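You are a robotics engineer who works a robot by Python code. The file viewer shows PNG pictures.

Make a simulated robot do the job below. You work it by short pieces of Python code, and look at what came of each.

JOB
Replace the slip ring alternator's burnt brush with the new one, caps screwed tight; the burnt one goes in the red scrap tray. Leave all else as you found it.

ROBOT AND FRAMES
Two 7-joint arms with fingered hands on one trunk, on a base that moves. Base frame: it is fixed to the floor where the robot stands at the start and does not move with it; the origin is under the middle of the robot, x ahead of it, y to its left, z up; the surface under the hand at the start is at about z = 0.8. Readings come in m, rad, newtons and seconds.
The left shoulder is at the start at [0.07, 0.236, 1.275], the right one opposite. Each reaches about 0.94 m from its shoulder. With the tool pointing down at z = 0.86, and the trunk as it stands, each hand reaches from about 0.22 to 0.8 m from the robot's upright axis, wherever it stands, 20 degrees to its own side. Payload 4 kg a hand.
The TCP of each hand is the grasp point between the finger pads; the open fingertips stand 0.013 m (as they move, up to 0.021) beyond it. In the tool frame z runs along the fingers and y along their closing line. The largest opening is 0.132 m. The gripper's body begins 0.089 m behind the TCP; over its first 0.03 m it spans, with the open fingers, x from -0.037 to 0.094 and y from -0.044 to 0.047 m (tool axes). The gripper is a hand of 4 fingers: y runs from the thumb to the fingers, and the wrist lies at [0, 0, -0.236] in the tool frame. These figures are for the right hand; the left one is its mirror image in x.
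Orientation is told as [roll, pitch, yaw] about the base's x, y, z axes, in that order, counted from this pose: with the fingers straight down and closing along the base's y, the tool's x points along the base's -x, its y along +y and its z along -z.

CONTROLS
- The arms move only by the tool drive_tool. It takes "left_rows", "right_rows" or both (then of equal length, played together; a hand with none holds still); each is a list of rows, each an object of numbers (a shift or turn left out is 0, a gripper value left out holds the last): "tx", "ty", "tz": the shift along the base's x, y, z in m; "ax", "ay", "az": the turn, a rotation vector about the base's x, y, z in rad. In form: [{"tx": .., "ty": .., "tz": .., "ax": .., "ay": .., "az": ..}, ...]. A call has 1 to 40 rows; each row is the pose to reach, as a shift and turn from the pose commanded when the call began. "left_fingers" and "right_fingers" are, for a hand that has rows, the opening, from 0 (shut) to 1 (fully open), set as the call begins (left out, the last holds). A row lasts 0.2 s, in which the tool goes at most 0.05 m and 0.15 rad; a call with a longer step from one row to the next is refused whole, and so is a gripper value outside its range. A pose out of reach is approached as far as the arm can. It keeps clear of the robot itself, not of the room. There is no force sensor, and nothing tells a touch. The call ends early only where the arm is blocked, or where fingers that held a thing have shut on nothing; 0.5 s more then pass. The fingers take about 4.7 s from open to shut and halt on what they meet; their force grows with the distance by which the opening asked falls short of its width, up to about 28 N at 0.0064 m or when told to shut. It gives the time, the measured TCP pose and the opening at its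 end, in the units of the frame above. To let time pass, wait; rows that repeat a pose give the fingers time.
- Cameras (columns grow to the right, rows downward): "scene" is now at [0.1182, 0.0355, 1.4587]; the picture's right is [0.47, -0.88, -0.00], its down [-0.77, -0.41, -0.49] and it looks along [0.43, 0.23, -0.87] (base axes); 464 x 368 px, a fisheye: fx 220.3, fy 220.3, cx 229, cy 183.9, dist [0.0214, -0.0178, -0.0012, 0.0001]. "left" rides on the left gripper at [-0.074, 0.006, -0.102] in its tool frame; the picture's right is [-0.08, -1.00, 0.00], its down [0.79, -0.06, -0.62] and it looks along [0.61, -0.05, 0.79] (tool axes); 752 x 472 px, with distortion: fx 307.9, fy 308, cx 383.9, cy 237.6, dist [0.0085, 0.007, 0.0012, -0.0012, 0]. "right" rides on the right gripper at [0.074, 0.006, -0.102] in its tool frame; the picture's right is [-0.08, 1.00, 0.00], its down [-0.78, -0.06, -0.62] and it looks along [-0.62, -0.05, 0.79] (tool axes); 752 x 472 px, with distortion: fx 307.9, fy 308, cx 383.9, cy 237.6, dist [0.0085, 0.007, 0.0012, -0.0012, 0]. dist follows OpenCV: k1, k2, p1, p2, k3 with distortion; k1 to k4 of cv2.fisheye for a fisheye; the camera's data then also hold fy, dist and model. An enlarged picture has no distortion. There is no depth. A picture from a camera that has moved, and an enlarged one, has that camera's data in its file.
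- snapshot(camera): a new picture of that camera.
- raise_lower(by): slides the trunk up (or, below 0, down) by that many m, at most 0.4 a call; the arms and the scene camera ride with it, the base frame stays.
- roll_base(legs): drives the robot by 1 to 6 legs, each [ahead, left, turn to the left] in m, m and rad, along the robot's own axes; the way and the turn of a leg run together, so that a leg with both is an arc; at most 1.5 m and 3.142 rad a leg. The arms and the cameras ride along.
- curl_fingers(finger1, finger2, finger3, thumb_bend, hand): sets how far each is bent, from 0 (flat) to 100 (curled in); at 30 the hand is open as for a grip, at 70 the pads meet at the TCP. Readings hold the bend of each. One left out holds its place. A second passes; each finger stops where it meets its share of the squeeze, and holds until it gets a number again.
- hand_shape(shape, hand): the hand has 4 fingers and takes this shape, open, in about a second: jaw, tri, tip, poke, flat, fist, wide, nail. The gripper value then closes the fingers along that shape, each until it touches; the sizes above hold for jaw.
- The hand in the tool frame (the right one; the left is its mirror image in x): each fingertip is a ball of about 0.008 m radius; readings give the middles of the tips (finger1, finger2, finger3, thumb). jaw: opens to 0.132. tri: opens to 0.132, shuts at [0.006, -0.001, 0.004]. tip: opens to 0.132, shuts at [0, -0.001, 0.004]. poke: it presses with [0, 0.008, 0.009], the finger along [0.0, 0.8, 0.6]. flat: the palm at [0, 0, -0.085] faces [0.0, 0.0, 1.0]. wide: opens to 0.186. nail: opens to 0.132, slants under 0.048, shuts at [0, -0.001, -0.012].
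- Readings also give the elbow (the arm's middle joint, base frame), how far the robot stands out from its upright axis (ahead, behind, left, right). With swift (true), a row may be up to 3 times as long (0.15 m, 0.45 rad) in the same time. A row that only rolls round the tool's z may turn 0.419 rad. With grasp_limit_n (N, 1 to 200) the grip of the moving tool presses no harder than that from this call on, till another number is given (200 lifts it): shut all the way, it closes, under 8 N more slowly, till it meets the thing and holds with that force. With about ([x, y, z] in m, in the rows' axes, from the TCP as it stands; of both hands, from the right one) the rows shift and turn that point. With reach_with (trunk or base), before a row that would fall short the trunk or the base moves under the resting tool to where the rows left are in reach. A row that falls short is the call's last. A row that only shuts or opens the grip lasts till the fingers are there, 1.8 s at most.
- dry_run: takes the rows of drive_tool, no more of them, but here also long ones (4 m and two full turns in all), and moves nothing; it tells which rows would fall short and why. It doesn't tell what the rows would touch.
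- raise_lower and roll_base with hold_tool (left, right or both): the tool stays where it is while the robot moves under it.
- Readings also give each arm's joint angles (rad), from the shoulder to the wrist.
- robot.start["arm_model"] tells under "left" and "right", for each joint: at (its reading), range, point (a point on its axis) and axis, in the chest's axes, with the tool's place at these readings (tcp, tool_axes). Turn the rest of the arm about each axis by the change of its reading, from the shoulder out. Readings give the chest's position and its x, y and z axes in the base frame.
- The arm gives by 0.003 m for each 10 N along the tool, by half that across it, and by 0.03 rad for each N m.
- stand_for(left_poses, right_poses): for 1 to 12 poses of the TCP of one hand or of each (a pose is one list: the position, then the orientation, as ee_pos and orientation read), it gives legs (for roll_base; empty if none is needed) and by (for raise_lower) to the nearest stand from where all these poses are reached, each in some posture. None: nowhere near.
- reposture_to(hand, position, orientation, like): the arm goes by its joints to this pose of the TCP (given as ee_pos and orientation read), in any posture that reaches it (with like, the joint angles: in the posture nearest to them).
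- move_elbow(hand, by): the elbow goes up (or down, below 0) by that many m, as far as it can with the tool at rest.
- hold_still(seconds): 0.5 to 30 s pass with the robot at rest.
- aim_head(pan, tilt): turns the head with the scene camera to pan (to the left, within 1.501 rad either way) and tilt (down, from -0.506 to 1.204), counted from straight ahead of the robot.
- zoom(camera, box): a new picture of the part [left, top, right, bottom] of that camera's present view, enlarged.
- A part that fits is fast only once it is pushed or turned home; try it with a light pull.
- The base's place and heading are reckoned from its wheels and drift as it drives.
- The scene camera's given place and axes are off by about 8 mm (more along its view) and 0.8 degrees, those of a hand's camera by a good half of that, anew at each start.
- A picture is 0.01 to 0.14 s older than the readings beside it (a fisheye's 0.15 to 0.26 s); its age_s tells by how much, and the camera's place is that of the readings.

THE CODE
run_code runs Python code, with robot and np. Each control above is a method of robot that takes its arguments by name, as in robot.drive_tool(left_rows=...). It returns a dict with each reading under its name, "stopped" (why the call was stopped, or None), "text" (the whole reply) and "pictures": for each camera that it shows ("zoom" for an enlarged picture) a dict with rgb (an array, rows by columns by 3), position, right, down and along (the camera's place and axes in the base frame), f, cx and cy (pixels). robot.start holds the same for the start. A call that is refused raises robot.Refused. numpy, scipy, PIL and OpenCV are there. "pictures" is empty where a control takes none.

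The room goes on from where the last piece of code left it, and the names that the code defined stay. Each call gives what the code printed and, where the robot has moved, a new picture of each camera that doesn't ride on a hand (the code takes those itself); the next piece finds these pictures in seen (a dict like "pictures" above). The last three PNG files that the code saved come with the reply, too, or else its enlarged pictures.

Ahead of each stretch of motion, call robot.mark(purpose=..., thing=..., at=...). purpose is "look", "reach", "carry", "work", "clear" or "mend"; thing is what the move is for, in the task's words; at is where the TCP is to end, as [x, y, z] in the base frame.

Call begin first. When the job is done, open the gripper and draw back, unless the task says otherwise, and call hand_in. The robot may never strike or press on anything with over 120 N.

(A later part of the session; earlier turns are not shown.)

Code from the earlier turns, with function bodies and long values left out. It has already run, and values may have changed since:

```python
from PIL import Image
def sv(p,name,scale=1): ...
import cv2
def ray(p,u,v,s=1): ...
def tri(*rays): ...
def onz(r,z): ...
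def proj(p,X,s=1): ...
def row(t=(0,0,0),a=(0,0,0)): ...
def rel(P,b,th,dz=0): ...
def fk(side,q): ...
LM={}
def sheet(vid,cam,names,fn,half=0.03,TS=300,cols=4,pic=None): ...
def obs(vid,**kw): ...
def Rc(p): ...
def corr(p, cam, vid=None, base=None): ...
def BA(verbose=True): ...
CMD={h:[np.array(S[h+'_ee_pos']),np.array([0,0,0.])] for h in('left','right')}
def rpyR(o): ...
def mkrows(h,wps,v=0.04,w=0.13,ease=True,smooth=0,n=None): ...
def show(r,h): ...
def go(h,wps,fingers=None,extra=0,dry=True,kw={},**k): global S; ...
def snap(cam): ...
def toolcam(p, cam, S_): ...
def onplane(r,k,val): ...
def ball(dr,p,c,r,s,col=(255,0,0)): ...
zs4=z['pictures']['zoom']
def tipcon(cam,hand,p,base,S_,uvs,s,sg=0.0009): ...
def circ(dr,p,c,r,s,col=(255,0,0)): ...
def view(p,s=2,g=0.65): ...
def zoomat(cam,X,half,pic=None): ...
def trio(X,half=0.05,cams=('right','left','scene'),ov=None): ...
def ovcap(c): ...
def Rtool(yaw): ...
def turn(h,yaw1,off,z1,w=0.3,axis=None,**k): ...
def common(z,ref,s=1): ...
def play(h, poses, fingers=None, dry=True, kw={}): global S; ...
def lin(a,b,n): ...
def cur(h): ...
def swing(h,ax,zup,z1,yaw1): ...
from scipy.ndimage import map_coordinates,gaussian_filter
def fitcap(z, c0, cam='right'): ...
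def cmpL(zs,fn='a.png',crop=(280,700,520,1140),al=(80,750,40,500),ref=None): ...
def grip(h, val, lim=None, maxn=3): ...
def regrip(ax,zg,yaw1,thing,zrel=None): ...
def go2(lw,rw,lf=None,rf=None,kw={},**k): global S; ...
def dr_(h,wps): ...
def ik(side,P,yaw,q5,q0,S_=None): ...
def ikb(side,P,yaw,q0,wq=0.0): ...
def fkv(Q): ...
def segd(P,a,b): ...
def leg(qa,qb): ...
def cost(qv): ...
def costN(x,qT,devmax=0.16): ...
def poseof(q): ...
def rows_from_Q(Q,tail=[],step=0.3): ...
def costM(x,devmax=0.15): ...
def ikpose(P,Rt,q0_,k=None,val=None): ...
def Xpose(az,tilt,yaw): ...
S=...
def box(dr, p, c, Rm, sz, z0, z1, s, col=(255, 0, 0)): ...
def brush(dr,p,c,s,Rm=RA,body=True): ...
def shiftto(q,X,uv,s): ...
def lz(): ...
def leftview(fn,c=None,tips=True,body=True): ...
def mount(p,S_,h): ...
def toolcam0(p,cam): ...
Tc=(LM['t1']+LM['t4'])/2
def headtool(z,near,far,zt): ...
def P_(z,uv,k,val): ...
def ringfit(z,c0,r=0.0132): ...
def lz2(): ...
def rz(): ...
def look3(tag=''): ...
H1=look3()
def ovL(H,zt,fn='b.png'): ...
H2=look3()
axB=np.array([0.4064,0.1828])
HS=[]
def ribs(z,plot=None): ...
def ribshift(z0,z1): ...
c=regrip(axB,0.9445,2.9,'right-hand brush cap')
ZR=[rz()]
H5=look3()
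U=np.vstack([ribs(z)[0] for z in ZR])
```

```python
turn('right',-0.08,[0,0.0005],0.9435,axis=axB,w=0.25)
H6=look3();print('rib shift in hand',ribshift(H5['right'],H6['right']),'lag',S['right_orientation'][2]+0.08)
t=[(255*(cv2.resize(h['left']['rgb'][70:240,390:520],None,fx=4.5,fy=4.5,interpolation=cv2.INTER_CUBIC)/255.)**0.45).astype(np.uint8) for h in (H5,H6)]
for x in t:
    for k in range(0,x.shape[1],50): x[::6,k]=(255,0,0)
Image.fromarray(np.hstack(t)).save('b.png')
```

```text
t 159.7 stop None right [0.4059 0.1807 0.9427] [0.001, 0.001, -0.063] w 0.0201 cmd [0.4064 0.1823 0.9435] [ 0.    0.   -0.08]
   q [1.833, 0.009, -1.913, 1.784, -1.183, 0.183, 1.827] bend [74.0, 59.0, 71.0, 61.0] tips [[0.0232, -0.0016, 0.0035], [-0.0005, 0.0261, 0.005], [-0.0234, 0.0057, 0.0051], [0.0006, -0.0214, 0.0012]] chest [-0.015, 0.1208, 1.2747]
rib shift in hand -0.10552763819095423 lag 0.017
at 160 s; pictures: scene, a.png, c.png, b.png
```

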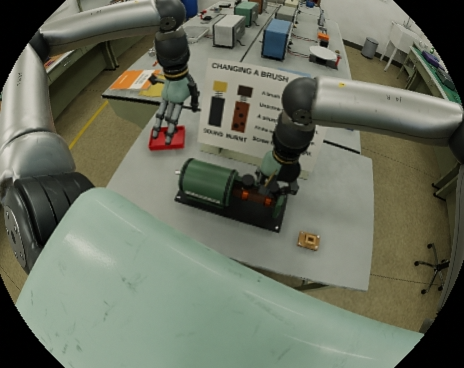

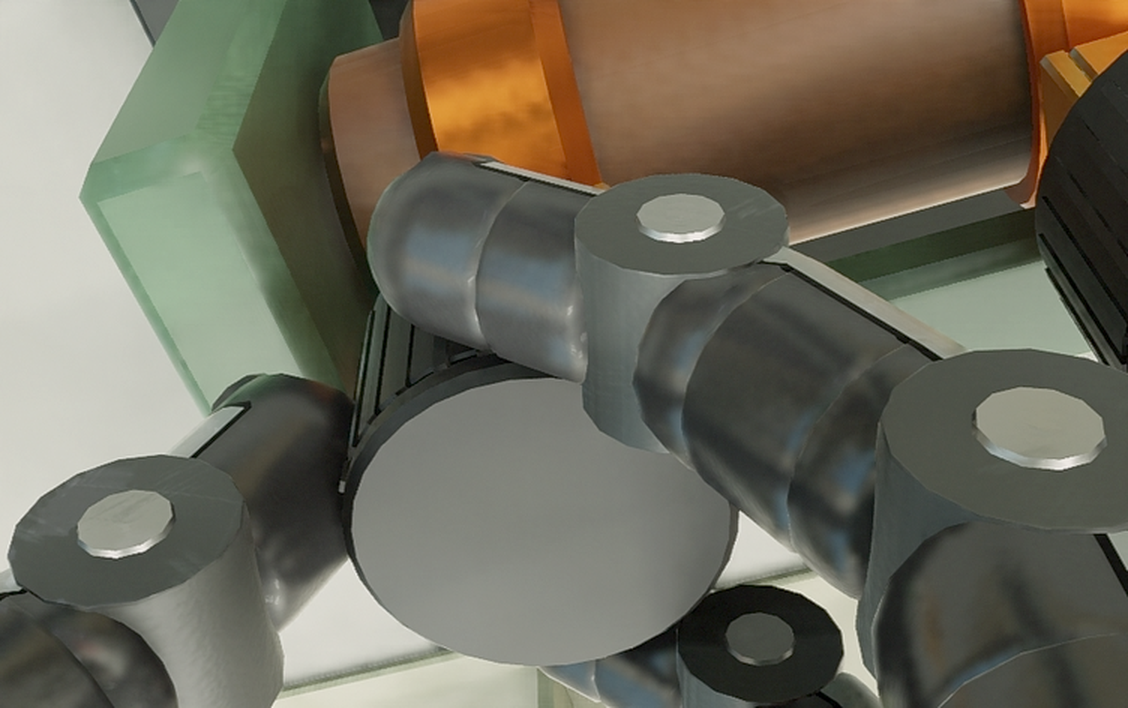

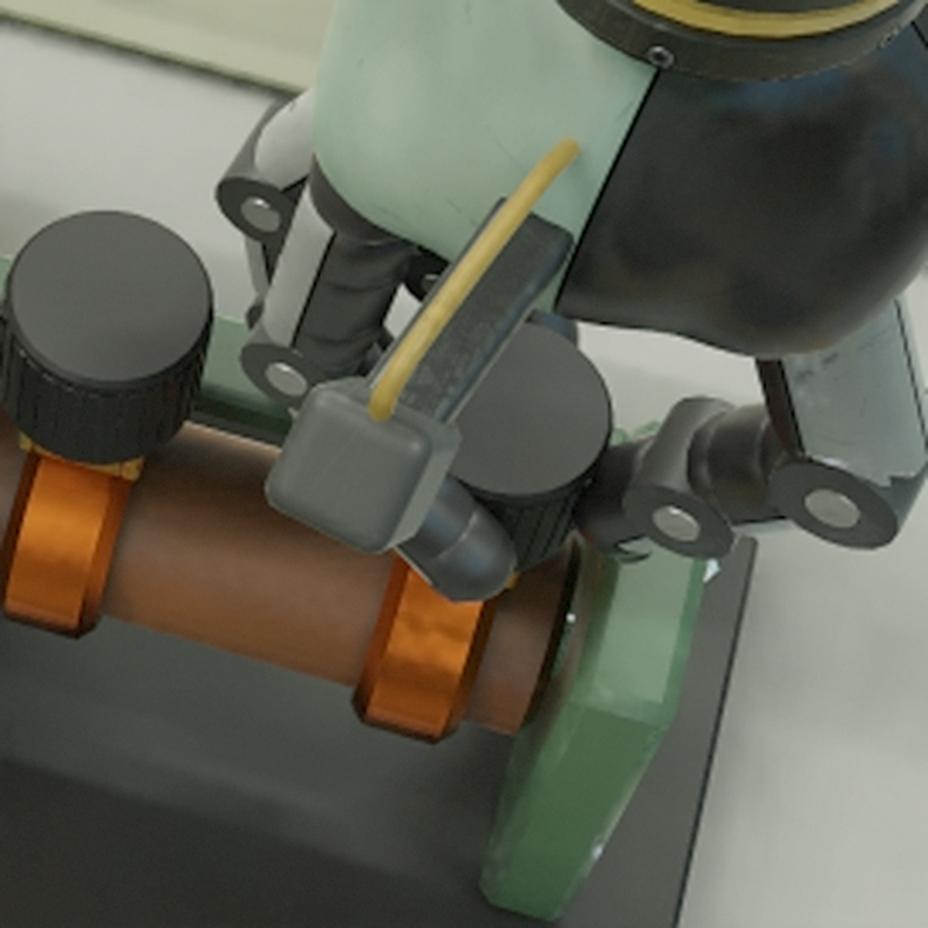

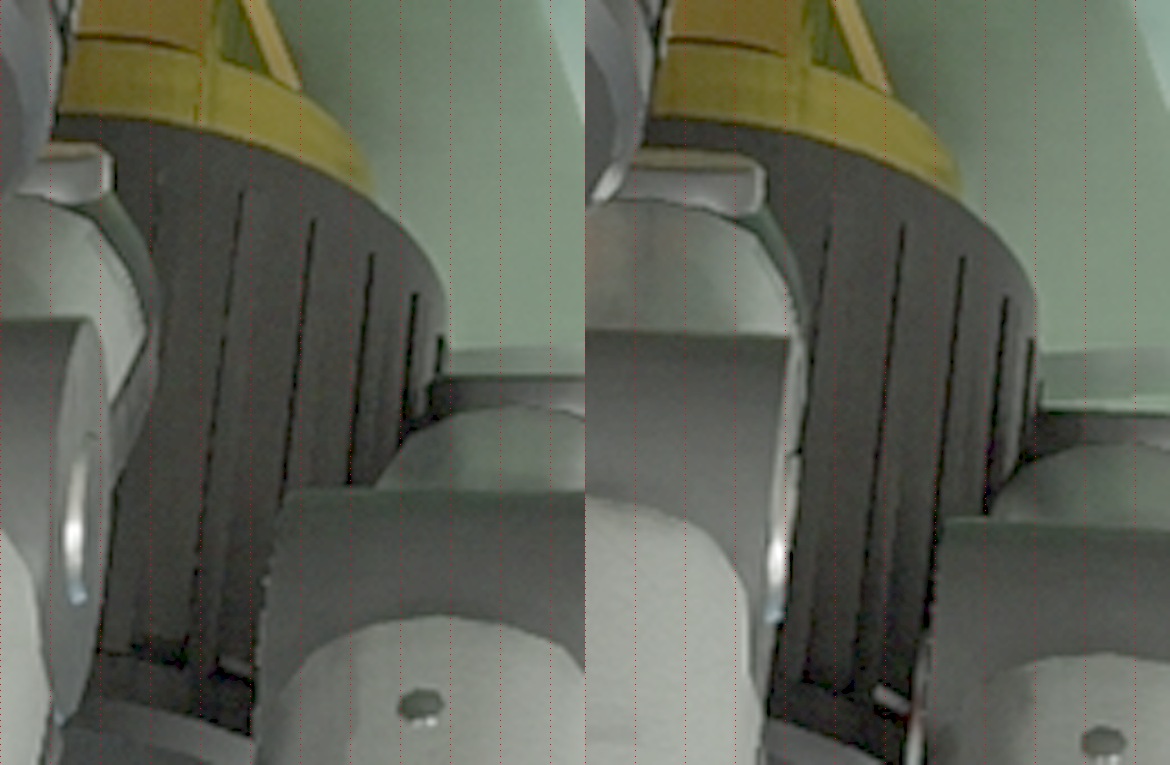

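```python
robot.mark(purpose='clear',thing='right-hand brush cap',at=[0.42,-0.05,1.1])
grip('right',0.37)
assert S['right_gripper_width']>0.045
p=CMD['right'][0];pl=CMD['left'][0]
go2([[0.445,0.48,1.04],[0.44,0.48,1.09]],[[p[0],p[1],1.03],[0.42,-0.05,1.1]],lf=1.0,smooth=2,v=0.035)
grip('right',1.0)
z=robot.zoom(camera='scene',box=[215,155,295,225])['pictures']['zoom']
Image.fromarray(np.hstack([np.array(view(zs4,1.5)[0]),np.array(view(z,1.5)[0])])).save('a.png')
z=zoomat('left',[0.40,0.215,0.94],0.06);im,dr=view(z,1.5);q=corr(z,'left')
circ(dr,q,LM['capA'],0.017,1.5);circ(dr,q,LM['capB'],0.017,1.5);im.save('b.png')
z=zoomat('scene',Tc,0.11);view(z,2)[0].save('c.png')
```

```text
t 161.4 stop None right [0.4077 0.18   0.9434] [0.004, 0.001, -0.078] w 0.0532 cmd [0.4064 0.1823 0.9435] [ 0.    0.   -0.08]
   q [1.831, 0.009, -1.909, 1.78, -1.185, 0.183, 1.841] bend [56.0, 52.0, 55.0, 54.0] tips [[0.023, 0.0317, 0.0045], [-0.0001, 0.0365, 0.0053], [-0.0225, 0.0327, 0.0049], [-0.0003, -0.0358, 0.0032]] chest [-0.0153, 0.1206, 1.2748]
t 164.6 stop None left [0.44   0.4816 1.0891] [0.002, -0.001, 1.549] w 0.1321 cmd [0.44 0.48 1.09] [0.     0.     1.5423]
   q [2.461, 1.014, -2.314, 1.997, -1.445, 0.408, -0.752] bend [1.0, 30.0, 1.0, 29.0] tips [[-0.0233, 0.1031, -0.0119], [0.0001, 0.0738, 0.0049], [0.0232, 0.1035, -0.0115], [-0.0005, -0.0762, 0.0042]] chest [-0.0152, 0.1218, 1.2738]
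t 164.6 stop None right [ 0.4194 -0.0502  1.0994] [0.002, -0.001, -0.078] w 0.0493 cmd [ 0.42 -0.05  1.1 ] [ 0.    0.   -0.08]
   q [2.353, 0.634, -2.079, 2.15, -1.223, 0.506, 1.524] bend [55.0, 55.0, 55.0, 55.0] tips [[0.0231, 0.0335, 0.0048], [0.0001, 0.0327, 0.0049], [-0.0225, 0.0327, 0.0049], [-0.0001, -0.0346, 0.0029]] chest [-0.0152, 0.1218, 1.2738]
t 166.4 stop None right [ 0.4196 -0.05    1.0998] [0.002, -0.001, -0.08] w 0.1314 cmd [ 0.42 -0.05  1.1 ] [ 0.    0.   -0.08]
   q [2.354, 0.634, -2.079, 2.149, -1.223, 0.506, 1.524] bend [29.0, 30.0, 30.0, 30.0] tips [[0.0234, 0.0741, 0.0051], [-0.001, 0.0741, 0.0055], [-0.0227, 0.0727, 0.0048], [0.0002, -0.0754, 0.0045]] chest [-0.0153, 0.1218, 1.2738]
at 166 s; pictures: scene, a.png, b.png, c.png
```

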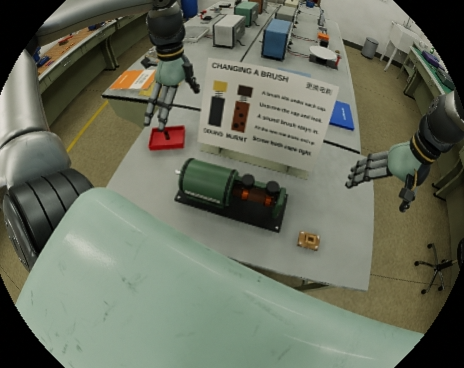

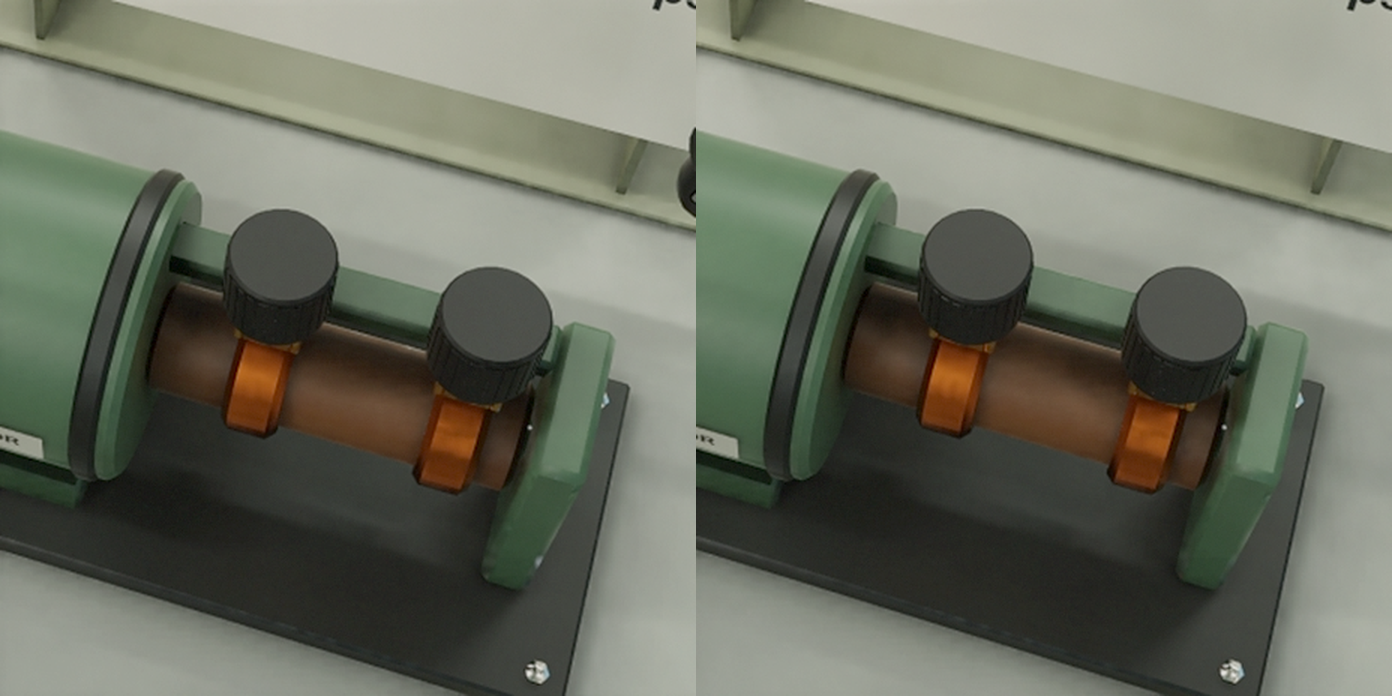

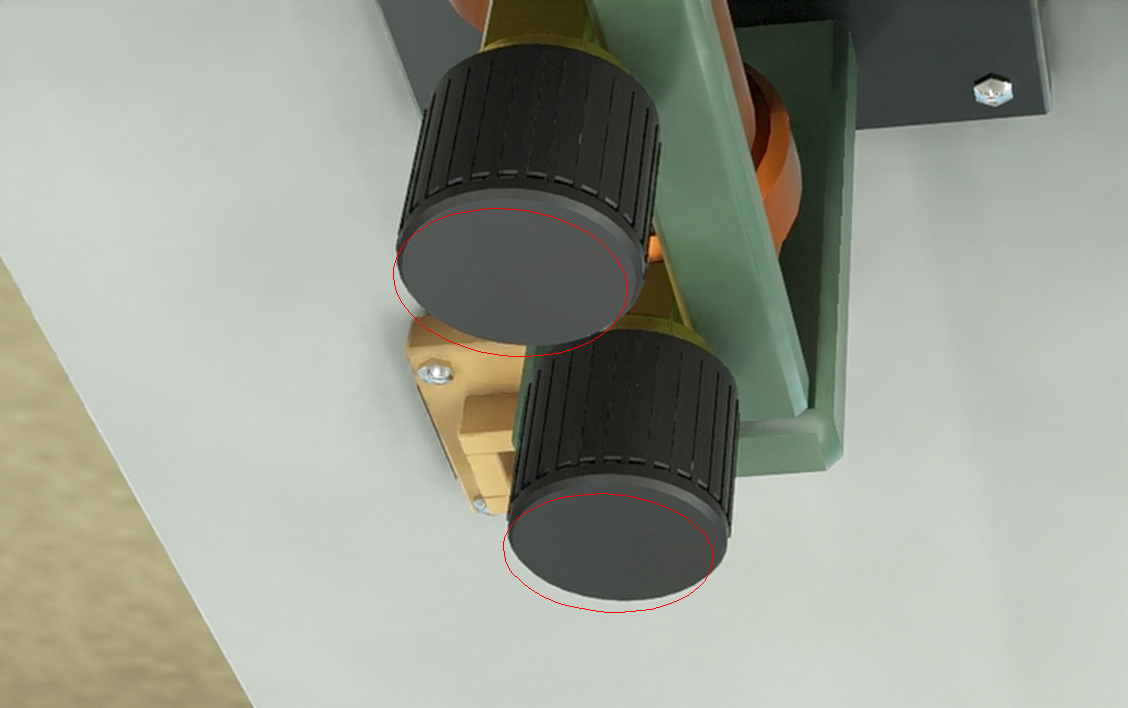

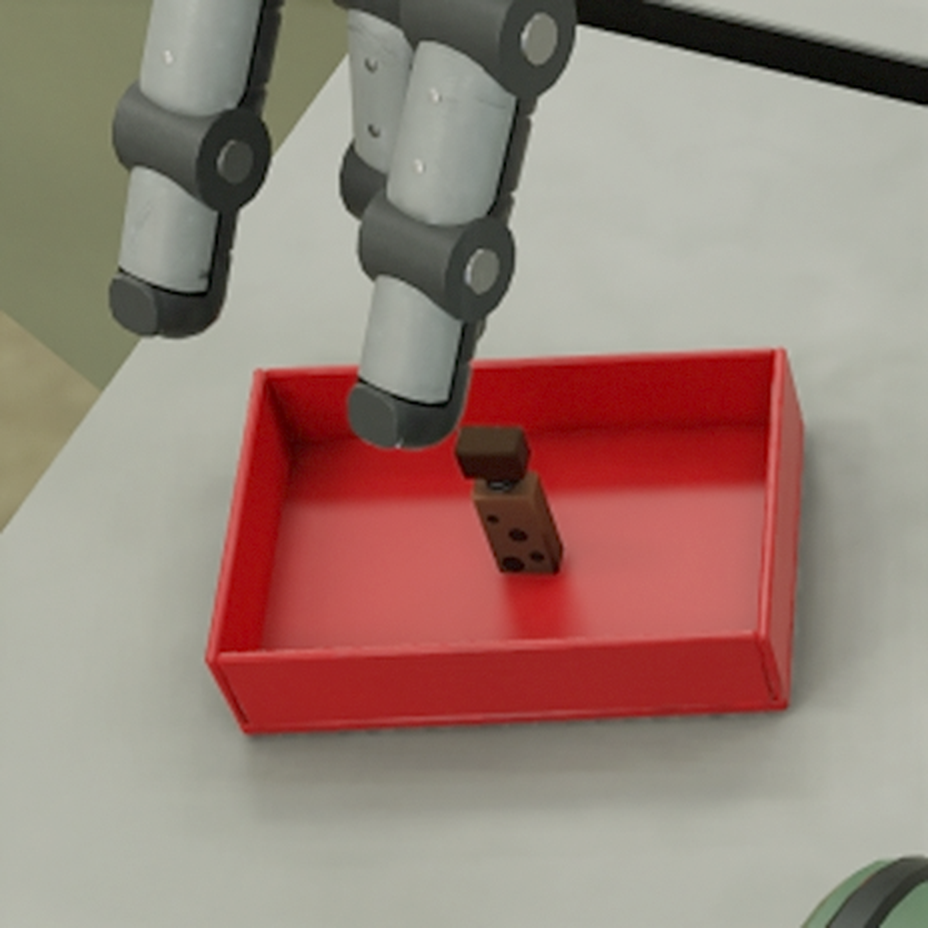

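Request:
hand_in()

```text
Handed in.
```

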